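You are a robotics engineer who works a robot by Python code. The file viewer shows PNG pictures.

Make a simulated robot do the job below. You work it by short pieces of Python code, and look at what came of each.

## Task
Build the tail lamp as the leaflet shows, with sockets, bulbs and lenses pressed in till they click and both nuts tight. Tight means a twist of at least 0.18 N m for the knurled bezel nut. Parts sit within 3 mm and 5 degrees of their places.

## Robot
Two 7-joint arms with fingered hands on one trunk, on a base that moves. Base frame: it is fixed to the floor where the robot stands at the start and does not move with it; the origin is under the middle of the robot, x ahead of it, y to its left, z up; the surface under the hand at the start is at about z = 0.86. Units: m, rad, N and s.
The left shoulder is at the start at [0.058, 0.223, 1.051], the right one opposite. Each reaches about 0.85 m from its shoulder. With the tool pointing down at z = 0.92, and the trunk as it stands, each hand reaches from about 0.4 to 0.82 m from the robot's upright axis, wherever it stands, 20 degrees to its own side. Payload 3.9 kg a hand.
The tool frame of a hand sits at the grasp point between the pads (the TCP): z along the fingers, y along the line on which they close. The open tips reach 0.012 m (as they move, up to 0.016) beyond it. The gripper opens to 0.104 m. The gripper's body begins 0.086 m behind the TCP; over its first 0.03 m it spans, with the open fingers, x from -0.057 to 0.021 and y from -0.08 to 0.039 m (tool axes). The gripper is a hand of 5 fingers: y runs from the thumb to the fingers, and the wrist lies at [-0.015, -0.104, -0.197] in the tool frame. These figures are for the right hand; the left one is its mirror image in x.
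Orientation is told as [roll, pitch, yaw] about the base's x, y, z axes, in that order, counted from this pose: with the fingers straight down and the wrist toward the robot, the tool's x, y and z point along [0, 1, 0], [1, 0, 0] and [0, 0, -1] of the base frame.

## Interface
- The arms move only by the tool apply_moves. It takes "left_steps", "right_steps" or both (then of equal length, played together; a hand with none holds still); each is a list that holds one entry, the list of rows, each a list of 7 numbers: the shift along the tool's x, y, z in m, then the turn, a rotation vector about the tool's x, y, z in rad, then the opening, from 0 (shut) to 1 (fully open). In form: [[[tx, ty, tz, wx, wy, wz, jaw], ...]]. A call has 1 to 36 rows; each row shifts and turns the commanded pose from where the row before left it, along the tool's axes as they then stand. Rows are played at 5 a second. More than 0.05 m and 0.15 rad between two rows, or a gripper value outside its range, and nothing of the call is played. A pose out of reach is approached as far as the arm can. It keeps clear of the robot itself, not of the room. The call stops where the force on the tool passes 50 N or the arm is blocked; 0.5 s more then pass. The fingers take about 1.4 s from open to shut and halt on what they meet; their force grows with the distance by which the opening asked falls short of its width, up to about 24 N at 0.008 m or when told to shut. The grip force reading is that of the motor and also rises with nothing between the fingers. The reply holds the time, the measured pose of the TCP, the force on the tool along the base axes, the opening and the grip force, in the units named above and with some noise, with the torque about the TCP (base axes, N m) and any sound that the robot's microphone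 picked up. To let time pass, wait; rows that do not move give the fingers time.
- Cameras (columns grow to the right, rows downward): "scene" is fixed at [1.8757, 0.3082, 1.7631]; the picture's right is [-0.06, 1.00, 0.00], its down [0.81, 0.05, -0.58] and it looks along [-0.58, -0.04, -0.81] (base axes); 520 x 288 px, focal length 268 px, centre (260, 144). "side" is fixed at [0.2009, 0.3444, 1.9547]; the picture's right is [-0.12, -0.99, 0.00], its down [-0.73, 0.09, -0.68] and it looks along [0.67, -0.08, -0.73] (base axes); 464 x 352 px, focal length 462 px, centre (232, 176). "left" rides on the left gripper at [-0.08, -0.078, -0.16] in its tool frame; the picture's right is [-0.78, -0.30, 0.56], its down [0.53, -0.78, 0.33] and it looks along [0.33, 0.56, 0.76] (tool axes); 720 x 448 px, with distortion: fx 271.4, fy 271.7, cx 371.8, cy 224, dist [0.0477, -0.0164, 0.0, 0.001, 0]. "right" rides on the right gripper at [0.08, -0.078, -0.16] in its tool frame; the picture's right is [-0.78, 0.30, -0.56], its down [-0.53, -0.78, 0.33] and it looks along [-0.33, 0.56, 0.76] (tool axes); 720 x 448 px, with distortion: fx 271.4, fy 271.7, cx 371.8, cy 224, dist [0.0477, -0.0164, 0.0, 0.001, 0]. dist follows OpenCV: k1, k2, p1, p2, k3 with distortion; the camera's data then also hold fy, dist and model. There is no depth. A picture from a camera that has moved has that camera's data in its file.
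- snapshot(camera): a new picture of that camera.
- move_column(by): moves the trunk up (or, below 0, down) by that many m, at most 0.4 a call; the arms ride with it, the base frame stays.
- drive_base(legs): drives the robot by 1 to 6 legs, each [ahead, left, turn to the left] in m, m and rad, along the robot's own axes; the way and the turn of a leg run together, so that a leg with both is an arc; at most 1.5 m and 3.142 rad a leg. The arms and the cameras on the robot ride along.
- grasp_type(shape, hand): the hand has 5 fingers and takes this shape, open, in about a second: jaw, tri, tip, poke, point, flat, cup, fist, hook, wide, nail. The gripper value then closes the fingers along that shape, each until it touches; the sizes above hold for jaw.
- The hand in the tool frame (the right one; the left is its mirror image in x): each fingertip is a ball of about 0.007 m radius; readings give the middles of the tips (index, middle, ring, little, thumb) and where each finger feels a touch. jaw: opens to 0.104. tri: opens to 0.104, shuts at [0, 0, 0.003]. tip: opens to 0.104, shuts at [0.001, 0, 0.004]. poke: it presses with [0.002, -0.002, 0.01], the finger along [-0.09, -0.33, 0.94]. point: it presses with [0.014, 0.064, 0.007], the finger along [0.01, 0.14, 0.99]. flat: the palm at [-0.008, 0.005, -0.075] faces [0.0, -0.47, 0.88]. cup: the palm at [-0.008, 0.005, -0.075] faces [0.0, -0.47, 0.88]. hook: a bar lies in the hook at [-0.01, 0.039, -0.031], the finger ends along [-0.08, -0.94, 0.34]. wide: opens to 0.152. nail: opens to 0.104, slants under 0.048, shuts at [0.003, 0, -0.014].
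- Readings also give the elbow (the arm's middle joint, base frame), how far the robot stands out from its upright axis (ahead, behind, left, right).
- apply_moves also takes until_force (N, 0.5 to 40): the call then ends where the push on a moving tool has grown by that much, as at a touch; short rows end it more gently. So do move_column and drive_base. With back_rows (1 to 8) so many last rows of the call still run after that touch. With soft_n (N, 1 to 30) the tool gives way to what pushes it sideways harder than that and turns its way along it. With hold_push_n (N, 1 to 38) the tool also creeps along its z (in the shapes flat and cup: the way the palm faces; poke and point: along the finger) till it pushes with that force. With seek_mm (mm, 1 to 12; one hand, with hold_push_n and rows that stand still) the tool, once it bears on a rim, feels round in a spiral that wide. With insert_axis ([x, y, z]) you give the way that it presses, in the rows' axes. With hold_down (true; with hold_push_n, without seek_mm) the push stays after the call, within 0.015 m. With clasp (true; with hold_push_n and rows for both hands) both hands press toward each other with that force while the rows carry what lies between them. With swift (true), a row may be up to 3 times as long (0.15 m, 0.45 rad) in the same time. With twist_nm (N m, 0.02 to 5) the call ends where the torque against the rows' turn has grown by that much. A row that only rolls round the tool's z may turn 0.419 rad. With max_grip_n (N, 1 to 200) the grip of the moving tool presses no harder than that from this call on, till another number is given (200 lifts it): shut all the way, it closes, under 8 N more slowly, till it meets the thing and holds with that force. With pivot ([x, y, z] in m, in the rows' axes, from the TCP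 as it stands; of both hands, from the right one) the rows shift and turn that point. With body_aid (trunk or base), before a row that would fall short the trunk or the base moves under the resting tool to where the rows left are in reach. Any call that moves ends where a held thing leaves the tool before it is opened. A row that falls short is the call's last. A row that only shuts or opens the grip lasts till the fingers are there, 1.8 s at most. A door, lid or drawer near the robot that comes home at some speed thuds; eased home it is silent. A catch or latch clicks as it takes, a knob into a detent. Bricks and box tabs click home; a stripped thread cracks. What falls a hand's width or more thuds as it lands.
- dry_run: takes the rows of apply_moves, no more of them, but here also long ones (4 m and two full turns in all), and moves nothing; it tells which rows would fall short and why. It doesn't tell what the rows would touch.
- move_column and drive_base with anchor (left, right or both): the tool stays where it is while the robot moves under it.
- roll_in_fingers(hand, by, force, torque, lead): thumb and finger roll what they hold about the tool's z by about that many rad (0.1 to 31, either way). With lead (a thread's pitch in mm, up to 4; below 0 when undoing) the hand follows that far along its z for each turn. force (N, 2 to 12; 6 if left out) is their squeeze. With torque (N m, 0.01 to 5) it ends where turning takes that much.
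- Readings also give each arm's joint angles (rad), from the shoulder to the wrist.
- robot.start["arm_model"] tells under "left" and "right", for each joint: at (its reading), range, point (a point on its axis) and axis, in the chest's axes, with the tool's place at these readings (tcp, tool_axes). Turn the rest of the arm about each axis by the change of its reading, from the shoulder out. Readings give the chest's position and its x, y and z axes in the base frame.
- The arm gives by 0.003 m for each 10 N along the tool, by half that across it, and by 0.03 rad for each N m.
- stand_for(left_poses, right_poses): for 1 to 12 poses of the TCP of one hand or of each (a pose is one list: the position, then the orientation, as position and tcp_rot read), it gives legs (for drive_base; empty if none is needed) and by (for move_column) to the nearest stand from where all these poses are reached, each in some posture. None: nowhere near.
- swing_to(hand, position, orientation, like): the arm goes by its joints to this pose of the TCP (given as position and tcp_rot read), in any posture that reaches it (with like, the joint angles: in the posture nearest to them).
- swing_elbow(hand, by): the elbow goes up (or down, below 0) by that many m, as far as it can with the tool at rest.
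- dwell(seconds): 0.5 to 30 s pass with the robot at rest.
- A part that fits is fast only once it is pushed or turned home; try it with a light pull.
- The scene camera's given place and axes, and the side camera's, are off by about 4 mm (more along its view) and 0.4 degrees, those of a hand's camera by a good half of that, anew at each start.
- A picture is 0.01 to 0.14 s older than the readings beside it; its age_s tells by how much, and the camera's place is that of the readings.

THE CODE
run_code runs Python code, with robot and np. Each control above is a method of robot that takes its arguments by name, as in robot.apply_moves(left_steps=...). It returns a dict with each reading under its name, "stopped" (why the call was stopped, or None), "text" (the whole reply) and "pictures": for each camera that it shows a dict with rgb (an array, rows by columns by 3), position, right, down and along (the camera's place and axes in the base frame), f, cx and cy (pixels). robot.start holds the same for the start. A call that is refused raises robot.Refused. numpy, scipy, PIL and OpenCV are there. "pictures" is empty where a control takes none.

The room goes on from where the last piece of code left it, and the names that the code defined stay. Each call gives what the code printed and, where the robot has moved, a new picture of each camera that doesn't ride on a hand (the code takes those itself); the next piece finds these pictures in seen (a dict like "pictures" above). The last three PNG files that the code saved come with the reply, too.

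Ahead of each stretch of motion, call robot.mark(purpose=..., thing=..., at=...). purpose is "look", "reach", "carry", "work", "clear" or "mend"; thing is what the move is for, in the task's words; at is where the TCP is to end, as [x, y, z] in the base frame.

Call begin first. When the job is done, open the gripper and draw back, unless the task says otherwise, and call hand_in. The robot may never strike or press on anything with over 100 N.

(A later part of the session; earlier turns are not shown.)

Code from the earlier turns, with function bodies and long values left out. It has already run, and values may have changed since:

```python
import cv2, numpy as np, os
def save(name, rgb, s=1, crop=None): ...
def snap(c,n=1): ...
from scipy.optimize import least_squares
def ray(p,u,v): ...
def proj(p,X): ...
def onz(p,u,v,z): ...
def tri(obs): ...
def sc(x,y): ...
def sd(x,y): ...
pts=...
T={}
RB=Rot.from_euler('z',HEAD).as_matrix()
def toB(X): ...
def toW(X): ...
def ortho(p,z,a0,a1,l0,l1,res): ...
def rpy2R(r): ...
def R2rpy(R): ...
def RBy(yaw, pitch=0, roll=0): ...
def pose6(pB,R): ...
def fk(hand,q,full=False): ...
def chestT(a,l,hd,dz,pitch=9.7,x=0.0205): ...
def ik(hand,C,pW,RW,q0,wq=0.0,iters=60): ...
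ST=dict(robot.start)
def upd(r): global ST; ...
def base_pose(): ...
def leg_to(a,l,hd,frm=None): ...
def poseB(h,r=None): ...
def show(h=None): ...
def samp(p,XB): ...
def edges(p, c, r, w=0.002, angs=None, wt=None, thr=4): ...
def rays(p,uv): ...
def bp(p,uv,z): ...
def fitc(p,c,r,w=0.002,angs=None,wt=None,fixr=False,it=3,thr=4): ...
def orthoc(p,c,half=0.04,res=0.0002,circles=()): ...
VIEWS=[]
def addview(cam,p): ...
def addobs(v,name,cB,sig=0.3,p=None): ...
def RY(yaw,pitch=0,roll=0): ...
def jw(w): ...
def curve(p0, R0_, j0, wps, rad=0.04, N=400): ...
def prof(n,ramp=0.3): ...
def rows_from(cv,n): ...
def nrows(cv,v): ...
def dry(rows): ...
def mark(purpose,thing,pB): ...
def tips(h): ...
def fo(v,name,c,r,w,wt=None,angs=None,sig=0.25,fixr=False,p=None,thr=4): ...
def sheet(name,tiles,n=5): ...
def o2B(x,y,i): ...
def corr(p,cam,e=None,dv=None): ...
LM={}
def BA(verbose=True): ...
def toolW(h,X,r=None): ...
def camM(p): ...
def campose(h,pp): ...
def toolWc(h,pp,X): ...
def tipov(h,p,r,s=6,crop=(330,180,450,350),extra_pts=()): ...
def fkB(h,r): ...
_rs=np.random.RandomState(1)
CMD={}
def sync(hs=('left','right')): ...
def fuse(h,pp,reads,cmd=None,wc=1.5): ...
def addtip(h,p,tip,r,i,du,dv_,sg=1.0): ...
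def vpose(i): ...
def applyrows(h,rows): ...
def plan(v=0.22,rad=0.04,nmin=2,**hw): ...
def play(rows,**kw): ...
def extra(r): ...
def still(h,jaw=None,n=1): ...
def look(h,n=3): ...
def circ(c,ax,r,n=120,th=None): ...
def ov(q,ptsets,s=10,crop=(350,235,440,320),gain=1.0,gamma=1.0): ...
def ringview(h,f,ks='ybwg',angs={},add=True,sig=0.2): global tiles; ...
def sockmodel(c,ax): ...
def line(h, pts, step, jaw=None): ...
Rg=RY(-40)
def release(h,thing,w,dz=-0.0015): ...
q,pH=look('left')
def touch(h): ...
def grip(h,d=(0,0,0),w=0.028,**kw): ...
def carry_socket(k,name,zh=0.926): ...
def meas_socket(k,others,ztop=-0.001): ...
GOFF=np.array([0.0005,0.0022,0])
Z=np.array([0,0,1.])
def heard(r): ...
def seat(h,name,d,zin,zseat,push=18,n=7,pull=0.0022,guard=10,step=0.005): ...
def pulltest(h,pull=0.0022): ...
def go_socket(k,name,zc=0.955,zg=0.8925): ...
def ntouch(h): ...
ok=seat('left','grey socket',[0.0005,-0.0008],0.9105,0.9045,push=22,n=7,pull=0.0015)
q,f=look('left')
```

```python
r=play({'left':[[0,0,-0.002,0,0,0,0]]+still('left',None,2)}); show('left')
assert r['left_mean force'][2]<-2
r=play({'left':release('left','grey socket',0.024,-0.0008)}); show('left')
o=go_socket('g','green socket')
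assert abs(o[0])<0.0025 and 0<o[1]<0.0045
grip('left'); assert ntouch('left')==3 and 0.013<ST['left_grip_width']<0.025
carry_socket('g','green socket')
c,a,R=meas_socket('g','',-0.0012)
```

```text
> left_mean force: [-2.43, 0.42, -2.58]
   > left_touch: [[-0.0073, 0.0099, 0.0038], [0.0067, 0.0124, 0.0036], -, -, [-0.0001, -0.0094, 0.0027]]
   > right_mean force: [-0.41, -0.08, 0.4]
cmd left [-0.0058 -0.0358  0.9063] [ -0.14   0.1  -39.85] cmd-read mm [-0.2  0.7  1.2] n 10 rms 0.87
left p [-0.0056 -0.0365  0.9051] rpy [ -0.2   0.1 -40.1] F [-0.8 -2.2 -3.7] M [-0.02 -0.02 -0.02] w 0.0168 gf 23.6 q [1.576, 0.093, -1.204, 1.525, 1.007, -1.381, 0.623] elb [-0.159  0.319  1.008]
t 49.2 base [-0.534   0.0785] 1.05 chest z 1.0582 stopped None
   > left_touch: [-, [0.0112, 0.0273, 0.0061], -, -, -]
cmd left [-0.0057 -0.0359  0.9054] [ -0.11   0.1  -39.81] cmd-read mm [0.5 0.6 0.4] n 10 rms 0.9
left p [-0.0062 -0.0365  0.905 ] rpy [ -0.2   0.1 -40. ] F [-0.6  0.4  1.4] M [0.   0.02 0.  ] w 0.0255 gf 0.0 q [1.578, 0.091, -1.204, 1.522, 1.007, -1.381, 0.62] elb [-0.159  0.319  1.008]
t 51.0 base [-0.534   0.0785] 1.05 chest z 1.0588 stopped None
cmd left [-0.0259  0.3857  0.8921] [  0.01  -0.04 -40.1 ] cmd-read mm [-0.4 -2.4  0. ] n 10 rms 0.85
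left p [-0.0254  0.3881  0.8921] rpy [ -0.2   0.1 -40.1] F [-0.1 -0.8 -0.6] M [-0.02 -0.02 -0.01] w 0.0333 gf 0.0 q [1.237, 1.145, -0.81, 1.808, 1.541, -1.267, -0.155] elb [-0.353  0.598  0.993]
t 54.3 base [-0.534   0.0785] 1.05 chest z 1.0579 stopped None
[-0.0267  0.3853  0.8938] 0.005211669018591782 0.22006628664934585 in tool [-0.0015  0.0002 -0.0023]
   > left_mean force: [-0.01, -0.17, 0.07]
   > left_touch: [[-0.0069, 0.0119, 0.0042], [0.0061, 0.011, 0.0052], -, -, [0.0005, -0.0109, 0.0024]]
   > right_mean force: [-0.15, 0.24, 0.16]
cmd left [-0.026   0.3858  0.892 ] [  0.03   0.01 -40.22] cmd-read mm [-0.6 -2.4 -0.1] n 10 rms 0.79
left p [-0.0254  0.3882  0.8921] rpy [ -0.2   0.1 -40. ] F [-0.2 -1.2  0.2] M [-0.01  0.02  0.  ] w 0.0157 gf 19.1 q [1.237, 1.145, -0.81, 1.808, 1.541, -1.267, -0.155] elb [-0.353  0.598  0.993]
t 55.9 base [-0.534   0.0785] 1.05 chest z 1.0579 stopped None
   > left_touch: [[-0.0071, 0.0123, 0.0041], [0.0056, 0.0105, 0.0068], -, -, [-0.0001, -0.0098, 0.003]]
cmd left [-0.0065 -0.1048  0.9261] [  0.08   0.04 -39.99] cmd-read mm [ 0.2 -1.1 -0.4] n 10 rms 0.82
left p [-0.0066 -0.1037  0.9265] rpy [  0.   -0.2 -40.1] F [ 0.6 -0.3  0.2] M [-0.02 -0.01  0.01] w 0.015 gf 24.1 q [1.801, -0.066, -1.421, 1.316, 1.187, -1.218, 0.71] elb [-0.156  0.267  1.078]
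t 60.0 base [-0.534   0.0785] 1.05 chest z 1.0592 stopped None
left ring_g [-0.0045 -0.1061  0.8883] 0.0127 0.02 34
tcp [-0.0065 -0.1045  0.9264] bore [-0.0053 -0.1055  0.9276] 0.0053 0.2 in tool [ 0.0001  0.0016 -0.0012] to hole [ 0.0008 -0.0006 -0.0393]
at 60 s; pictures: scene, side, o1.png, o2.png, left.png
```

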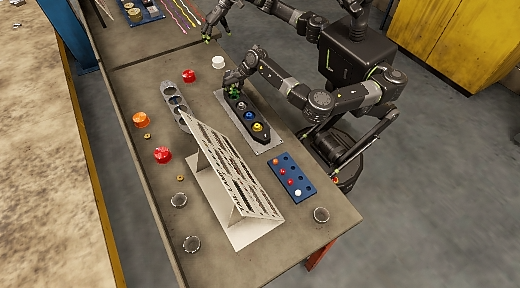

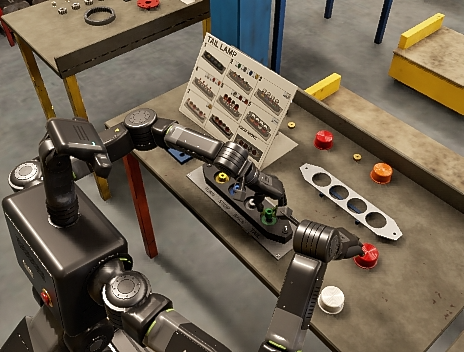

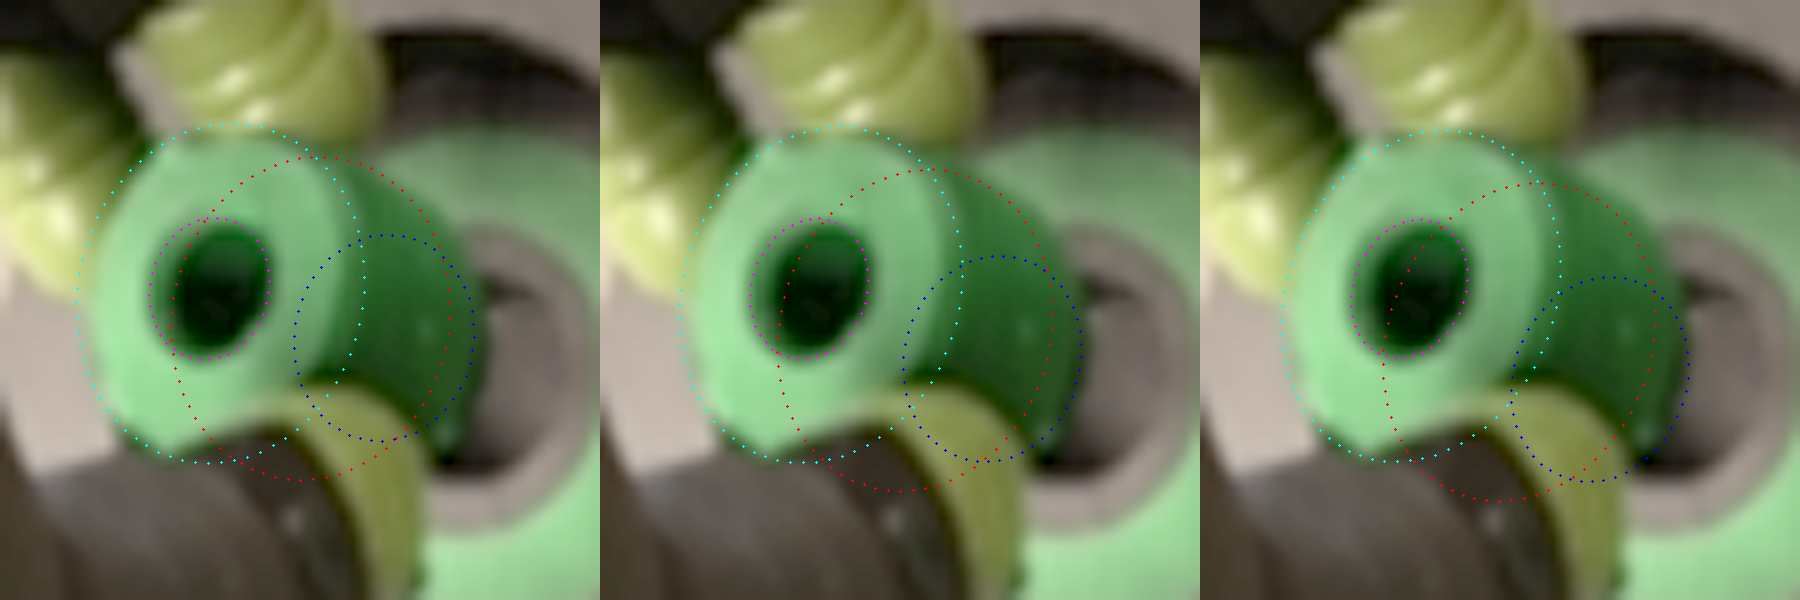

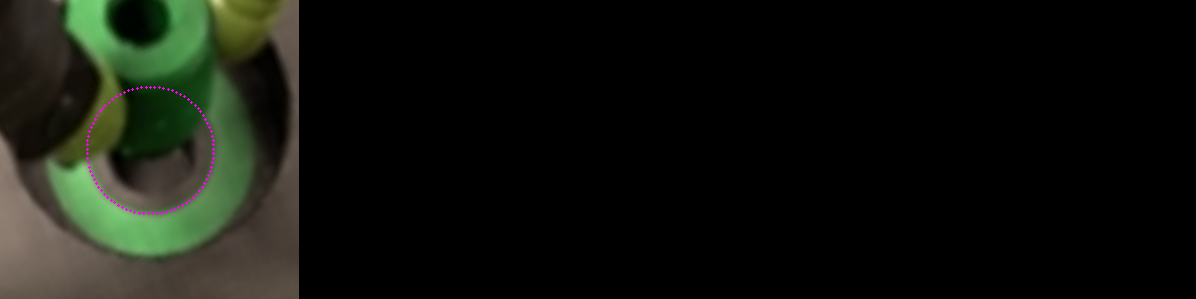

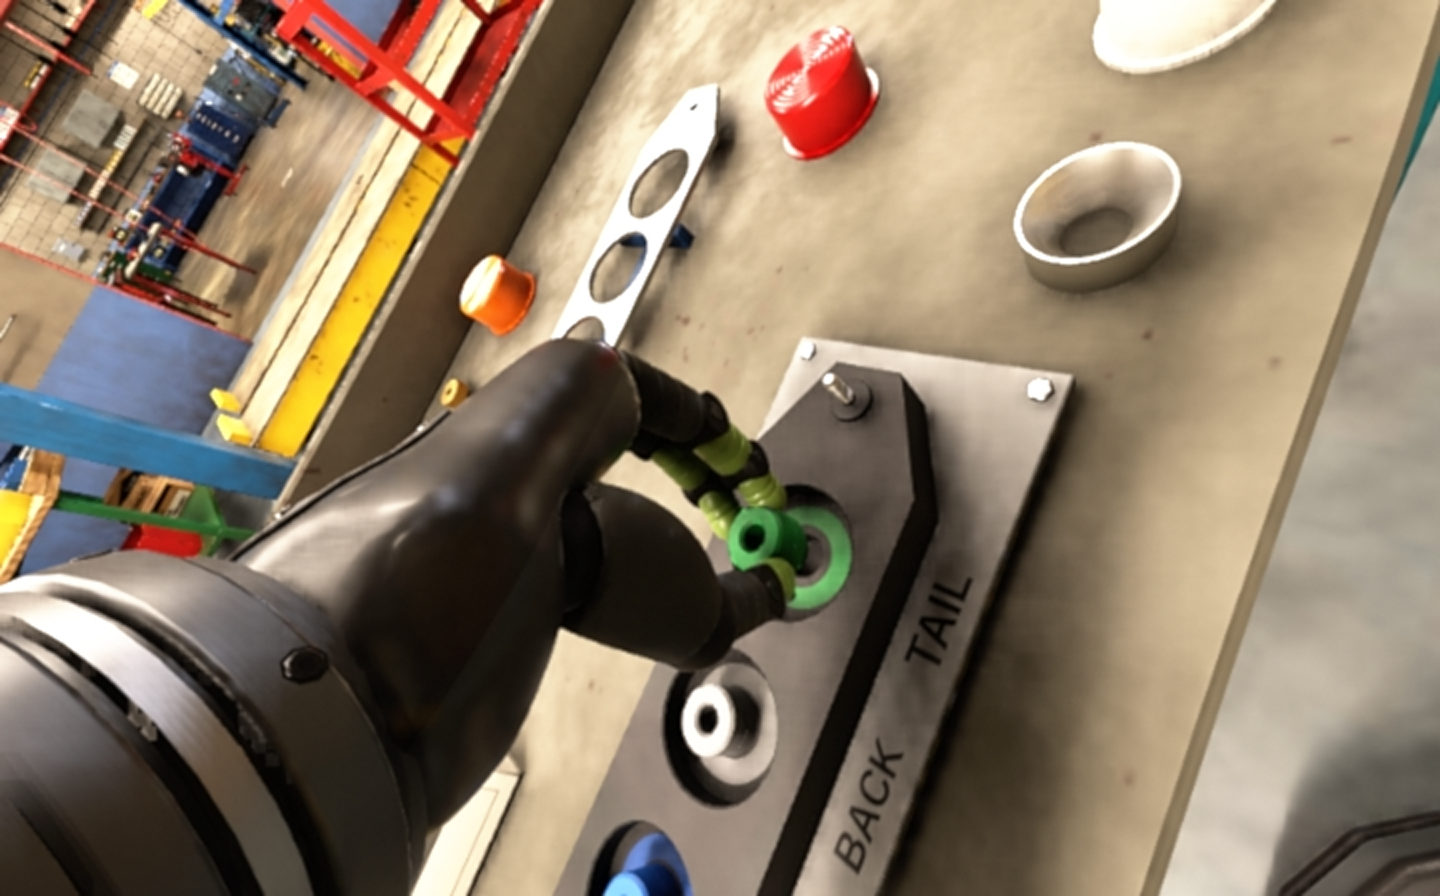

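```python
PROBES=[np.zeros(6)]+[np.r_[_rs.uniform(-.25,.25,2),_rs.uniform(-.25,0.1),_rs.uniform(-.3,.3,2),_rs.uniform(-.8,.8)] for i in range(11)]
sync()
ok=seat('left','green socket',[0.0008,-0.0006],0.9105,0.9045,push=22,n=7,pull=0.0032); print(ok)
q,f=look('left'); save('left.png',tipov('left',f,ST,8,(320,190,470,350))); save('o1.png',f['rgb'],2)
```

```text
cmd left [-0.0065 -0.1049  0.9263] [ -0.04  -0.06 -40.  ] cmd-read mm [ 0.2 -1.2 -0.2] n 12 rms 0.89
cmd right [-0.0618 -0.3583  1.0304] [-0.22 -0.14  0.16] cmd-read mm [ 0.2  0.3 -0.4] n 12 rms 0.91
   > left_touch: [[-0.007, 0.0117, 0.0031], [0.0052, 0.0131, 0.0073], -, -, [0.0001, -0.0096, 0.0035]]
cmd left [-0.0055 -0.1054  0.9106] [ -0.    -0.05 -40.01] cmd-read mm [-1.7 -0.5 -1.2] n 12 rms 0.88
left p [-0.0039 -0.105   0.9118] rpy [  0.1  -0.2 -40.1] F [2.9 0.6 1.8] M [-0.   -0.02 -0.02] w 0.0151 gf 24.2 q [1.822, -0.065, -1.492, 1.316, 1.213, -1.155, 0.737] elb [-0.158  0.268  1.081]
t 61.1 base [-0.534   0.0785] 1.05 chest z 1.0578 stopped None
   > left_mean force: [2.04, -0.05, 13.26]
   > left_touch: [[-0.0071, 0.0108, 0.0031], [0.0068, 0.0155, 0.0058], -, -, [0.0005, -0.0099, 0.0032]]
   > right_mean force: [0.0, -0.01, 0.19]
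   > heard: snap
cmd left [-0.0054 -0.1046  0.8913] [ -0.01  -0.07 -40.  ] cmd-read mm [  0.6   0.3 -10.9] n 12 rms 0.96
left p [-0.006  -0.1049  0.9022] rpy [  0.1  -1.1 -40.3] F [-0.5  2.4 18.8] M [-0.09 -0.23 -0.01] w 0.0157 gf 24.3 q [1.799, -0.061, -1.501, 1.323, 1.18, -1.134, 0.749] elb [-0.157  0.273  1.073]
t 62.9 base [-0.534   0.0785] 1.05 chest z 1.0582 stopped None
   > left_mean force: [1.25, -0.51, -4.77]
   > left_touch: [[-0.0072, 0.012, 0.0041], [0.0059, 0.0117, 0.0062], -, -, [0.0001, -0.0091, 0.0022]]
   > right_mean force: [0.19, 0.4, -0.02]
cmd left [-0.0054 -0.1045  0.906 ] [  0.    -0.08 -40.01] cmd-read mm [-0.2  0.4  0.6] n 12 rms 0.88
left p [-0.0052 -0.1049  0.9054] rpy [  0.1   0.1 -40.3] F [ 0.3 -0.4 -6. ] M [0.01 0.02 0.03] w 0.0147 gf 23.7 q [1.805, -0.063, -1.492, 1.323, 1.196, -1.157, 0.742] elb [-0.158  0.269  1.077]
t 64.4 base [-0.534   0.0785] 1.05 chest z 1.0583 stopped None
pull -4.77
True
at 64 s; pictures: scene, side, left.png, o1.png
```

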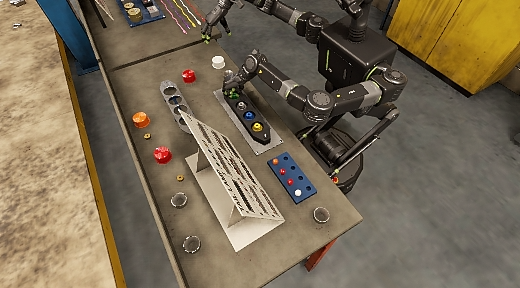

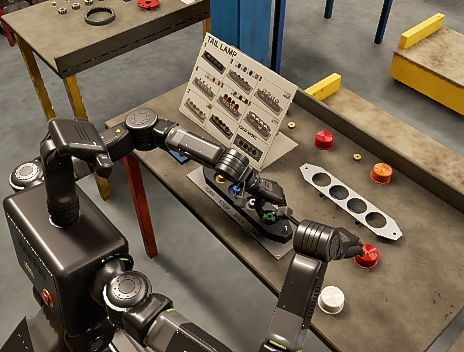

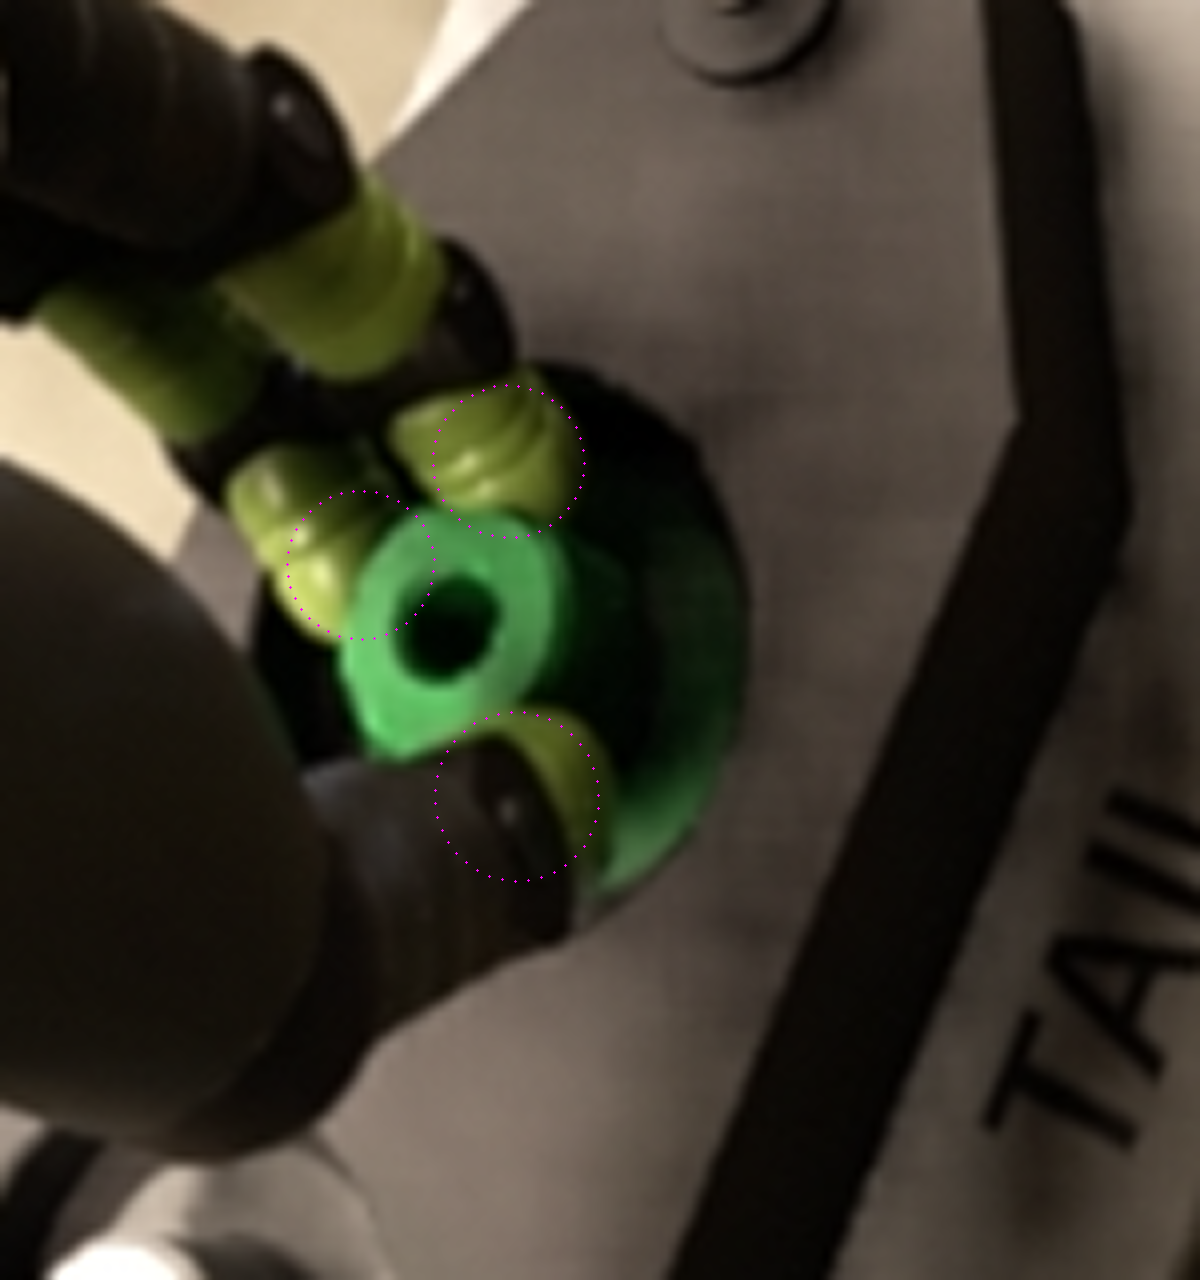

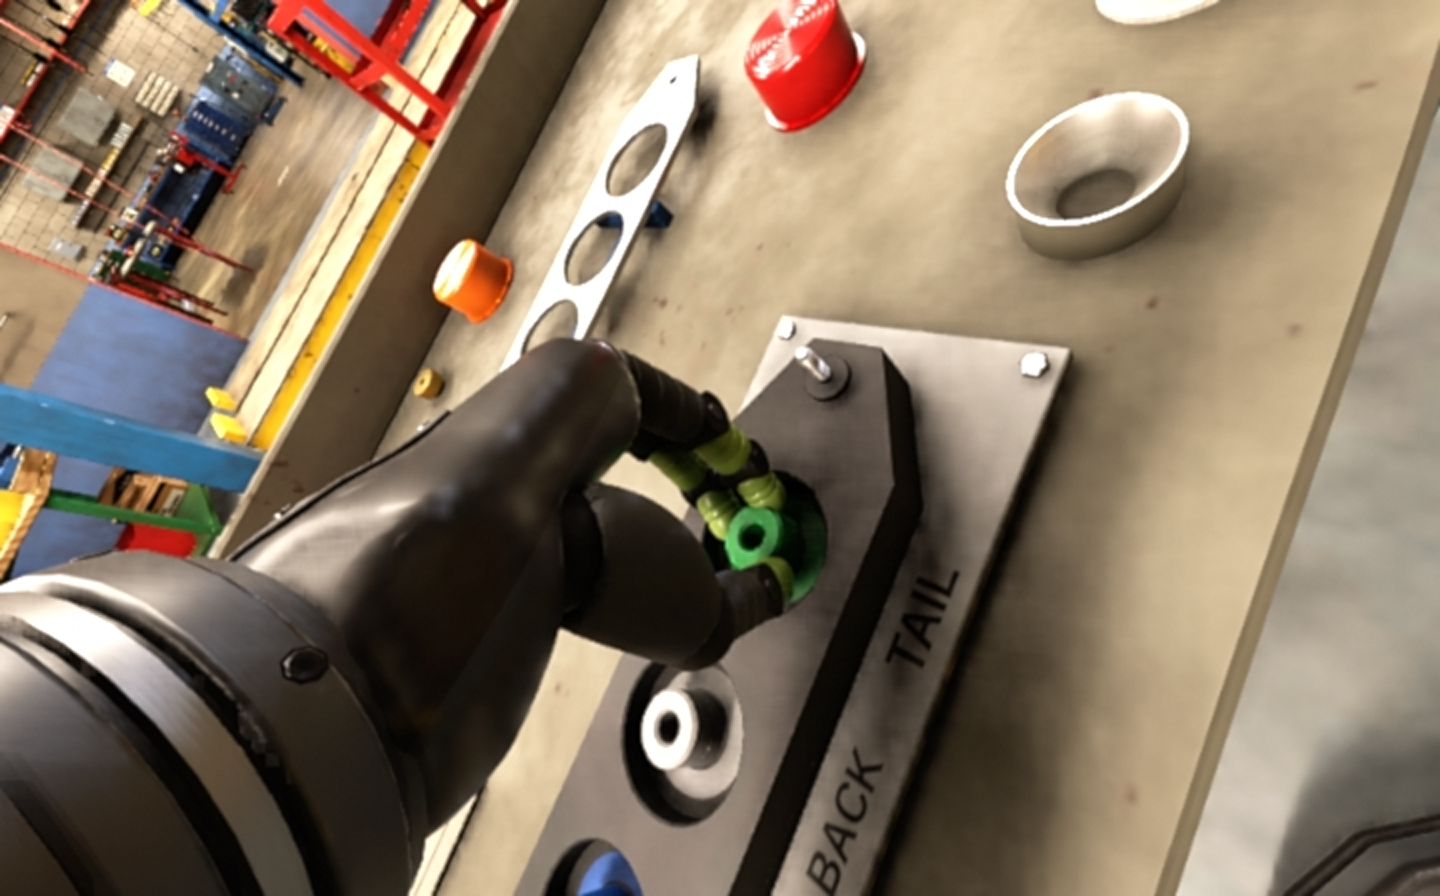

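```python
def vq(i): 
    v=VIEWS[i]; return corr(v['p'],v['cam'],None,v.get('dv'))
def fitm(obs,c,r,w=0.003,fix='',it=4,thr=2,verbose=True):
    c=np.array(c,float)
    for i in range(it):
        U=[(q,edges(q,c,r,w,an,wt,thr)) for q,an,wt in obs]
        def f(v):
            z=c[2] if 'z' in fix else v[2]; rr=r if 'r' in fix else v[3]
            return np.concatenate([(np.linalg.norm(bp(q,uv,z)[:,:2]-v[:2],axis=1)-rr)*1000 for q,uv in U if len(uv)]+[[(v[2]-c[2])*1,(v[3]-r)*1]])
        s=least_squares(f,[*c,r],loss='soft_l1',f_scale=0.3,x_scale=0.001)
        c=np.array([s.x[0],s.x[1],c[2] if 'z' in fix else s.x[2]]); r=r if 'r' in fix else s.x[3]; w=max(0.0012,w*0.6)
    if verbose: print('fit',c,round(r,4),'med',round(float(np.median(np.abs(s.fun))),2),[len(uv) for q,uv in U])
    return c,r
def ovc(q,sets,c,half=0.045,s=None,gamma=1.0,size=500):
    u,v=proj(q,toW(c))[0]; dist=np.linalg.norm(toW(c)-q['position']); hp=max(6,int(half/dist*q['f']*1.15))
    img=cv2.copyMakeBorder(q['rgb'],300,300,300,300,cv2.BORDER_CONSTANT); qq=dict(q,rgb=img,cx=q['cx']+300,cy=q['cy']+300)
    u=int(u)+300; v=int(v)+300
    return cv2.resize(ov(qq,sets,size/(2*hp),(u-hp,v-hp,u+hp,v+hp),gamma=gamma),(size,size))
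print([(i,v['cam'],vpose(i)[0].round(3)) for i,v in enumerate(VIEWS) if 'dv' in v])
qa,qb,qc=vq(3),vq(len(VIEWS)-1),vq(len(VIEWS)-2)
cR,rR=fitm([(qa,None,[1,1,1]),(qb,None,[1,1,1])],[-0.054,-0.272,0.883],0.024,0.005)
S=[circ(cR,Z,rR),circ([*cR[:2],0.8615],Z,rR),circ([*cR[:2],0.864],Z,0.013)]
save('o1.png',np.hstack([ovc(x,S,cR,0.04,size=600) for x in (qa,qb,qc)]))
qh=corr(pH,'left'); cL,rL=fitm([(qh,None,[1,1,1])],[-0.003,0.537,cR[2]],rR,0.005,fix='z')
S=[circ(cL,Z,rL),circ([*cL[:2],0.8615],Z,rL)]
save('o2.png',np.hstack([ovc(x,S,cL,0.04,size=600) for x in (qh,vq(4),vq(5))]))
```

```text
[(0, 'right', array([-0.079, -0.132,  1.05 ])), (1, 'left', array([-0.013,  0.335,  1.134])), (2, 'left', array([-0.024,  0.331,  0.946])), (3, 'right', array([-0.062, -0.358,  1.031])), (6, 'left', array([-0.026,  0.335,  0.894])), (7, 'left', array([-0.004,  0.106,  0.93 ])), (8, 'left', array([-0.005,  0.105,  0.905])), (9, 'left', array([-0.004,  0.034,  0.926])), (10, 'left', array([-0.006, -0.035,  0.927])), (11, 'left', array([-0.007, -0.104,  0.926]))]
fit [-0.056  -0.2749  0.8809] 0.0265 med 0.31 [60, 60]
fit [-0.0009  0.5383  0.8809] 0.0263 med 0.12 [53]
at 64 s; pictures: o1.png, o2.png
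```

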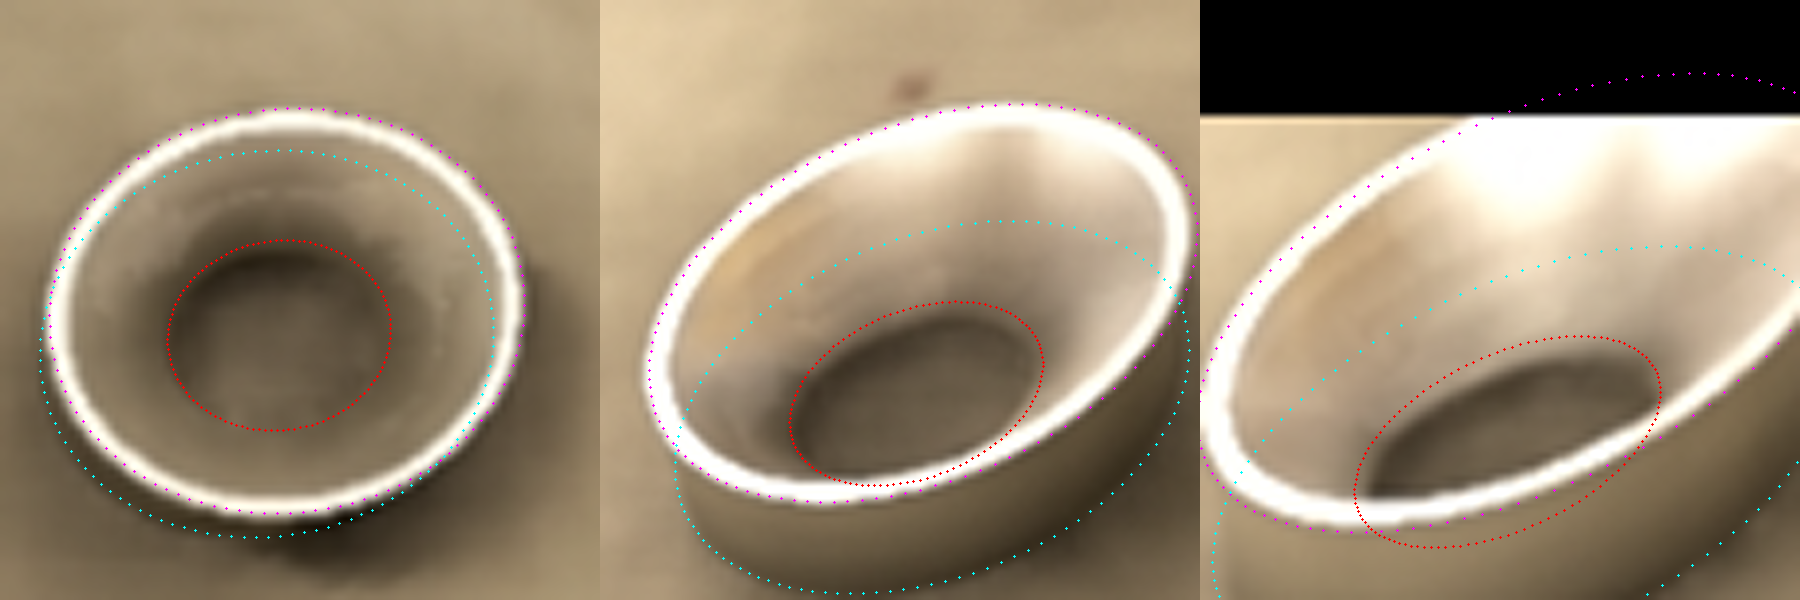

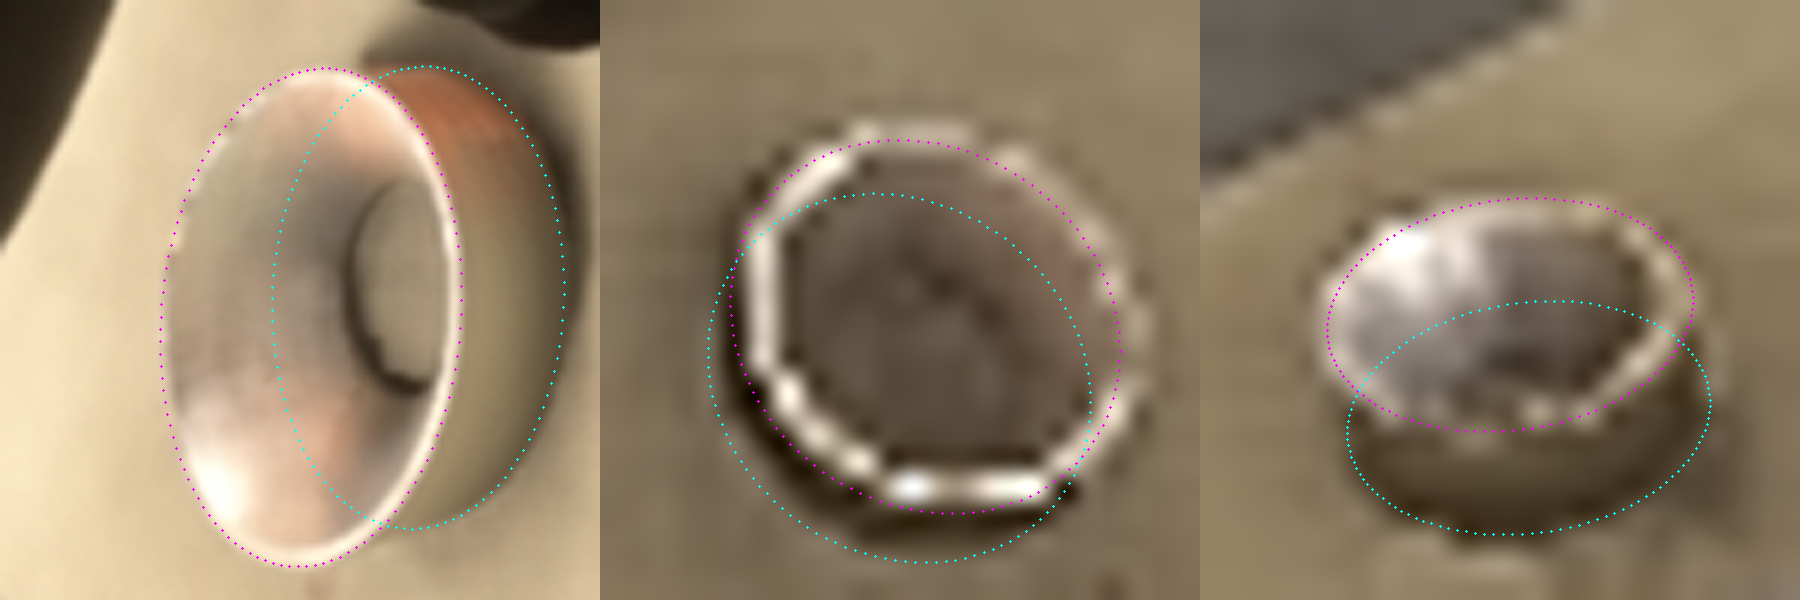

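```python
qs,qd=vq(4),vq(5)
for k in ['leaf_tl','leaf_tr','leaf_bl','leaf_backr','tcorner','nut1','nut2','lens_w','lens_r1','lens_o','lens_r2','studL','studR','bulb_o','bulb_r1','bulb_r2','bulb_w']:
    X,e=tri([(qs,*pts[k][0]),(qd,*pts[k][1])]); T[k]=toB(X); print(k,T[k],e)
print('base backleft',bp(qs,sc(633,1060),0.863))
print('supportR foot',bp(qs,sc(431,665),0.863),'supportL foot',bp(qs,sc(587,942),0.863))
print('leaf br',bp(qd,sd(779,515),0.863))
# back wall
qa=vq(3); qA=vq(0)
for q_,uvs in [(qA,[(632/2,5/2),(900/2,270/2)]),(qa,[(640/2,8/2),(945/2,310/2)])]:
    print('wall foot',bp(q_,uvs,0.861))
for z in (0.90,0.92,0.94,0.96):
    print(z,'wall top front',bp(qd,[sd(900,268),sd(1390,578)],z)[:,0],bp(qs,[sc(5,205),sc(372,1238)],z)[:,0],bp(qa,[(722/2,5/2),(990/2,285/2)],z)[:,0])
for k,uv in dict(refl_3=sc(346,797),refl_4=sc(409,1020)).items():
    c0=bp(qs,uv,0.881)[0]; T[k],_=fitm([(qs,None,[1,1,1])],c0,0.028,0.005,fix='z',thr=0.5)
print(fitm([(qs,None,[1,1,1])],cL,0.028,0.005,fix='z',thr=0.5))
sN=corr(snap('side',4),'side'); cN=corr(snap('scene',4),'scene')
def box(c,R,lo,hi,n=20):
    out=[]
    import itertools
    for d in range(3):
        o=[i for i in range(3) if i!=d]
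        for s in itertools.product([0,1],[0,1]):
            X=np.zeros((n,3)); X[:,d]=np.linspace(lo[d],hi[d],n)
            for i,ss in zip(o,s): X[:,i]=[lo,hi][ss][i]
            out.append(X)
    return np.array(c)+np.vstack(out)@np.array(R).T
cp=toB(ST['chest position']); cRm=RB.T@np.array(ST['chest axes']).T
b=base_pose(); bB=toB([b[0],b[1],0])
S=[box(cp,cRm,[-0.1,-0.13,-0.2],[0.11,0.13,0.1]),circ(bB+[0,0,0.2],Z,0.27),circ(bB+[0,0,0.0],Z,0.27)]
save('o1.png',ov(sN,S,4,(0,60,260,352),gamma=0.7)); save('o2.png',ov(cN,S,6,(250,0,450,210),gamma=0.7))
```

```text
leaf_tl [0.2629 0.4922 1.1253] [np.float64(0.7), np.float64(0.7)]
leaf_tr [0.2726 0.0737 1.1248] [np.float64(1.1), np.float64(1.1)]
leaf_bl [0.1121 0.4888 0.8669] [np.float64(0.1), np.float64(0.1)]
leaf_backr [0.3151 0.0741 0.859 ] [np.float64(0.8), np.float64(0.8)]
tcorner [-0.1297  0.6159  0.8558] [np.float64(1.1), np.float64(1.1)]
nut1 [ 0.4086 -0.1023  0.8754] [np.float64(0.7), np.float64(0.7)]
nut2 [0.3612 0.1537 0.8736] [np.float64(0.4), np.float64(0.4)]
lens_w [-0.0544 -0.3863  0.8945] [np.float64(0.6), np.float64(0.6)]
lens_r1 [ 0.1174 -0.3616  0.8961] [np.float64(0.5), np.float64(0.5)]
lens_o [ 0.4041 -0.2018  0.8926] [np.float64(0.1), np.float64(0.1)]
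lens_r2 [0.3833 0.024  0.8932] [np.float64(0.1), np.float64(0.1)]
studL [-0.0015  0.1688  0.917 ] [np.float64(0.1), np.float64(0.1)]
studR [-0.0039 -0.1712  0.9173] [np.float64(0.1), np.float64(0.1)]
bulb_o [0.0222 0.2834 0.8929] [np.float64(0.3), np.float64(0.3)]
bulb_r1 [0.0222 0.3341 0.8926] [np.float64(0.1), np.float64(0.1)]
bulb_r2 [0.0229 0.3845 0.8918] [np.float64(0.1), np.float64(0.1)]
bulb_w [0.0232 0.435  0.8922] [np.float64(0.7), np.float64(0.7)]
base backleft [[0.3019 0.4948 0.863 ]]
supportR foot [[0.301  0.1593 0.863 ]] supportL foot [[0.2933 0.4116 0.863 ]]
leaf br [[0.124  0.0669 0.863 ]]
wall foot [[ 0.4727  0.0994  0.861 ]
 [ 0.4758 -0.3105  0.861 ]]
wall foot [[ 0.4689 -0.1508  0.861 ]
 [ 0.4662 -0.6188  0.861 ]]
0.9 wall top front [0.5061 0.5009] [0.458 0.478] [0.5117 0.514 ]
0.92 wall top front [0.4848 0.4797] [0.4555 0.475 ] [0.467 0.469]
0.94 wall top front [0.4635 0.4585] [0.453 0.472] [0.4222 0.4241]
0.96 wall top front [0.4423 0.4374] [0.4505 0.4691] [0.3775 0.3792]
fit [0.3959 0.2394 0.881 ] 0.0271 med 0.29 [51]
fit [0.4149 0.4048 0.881 ] 0.0267 med 0.38 [57]
fit [-0.0039  0.5384  0.8809] 0.0271 med 0.21 [60]
(array([-0.0039,  0.5384,  0.8809]), np.float64(0.027086236703568682))
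at 64 s; pictures: o1.png, o2.png
```

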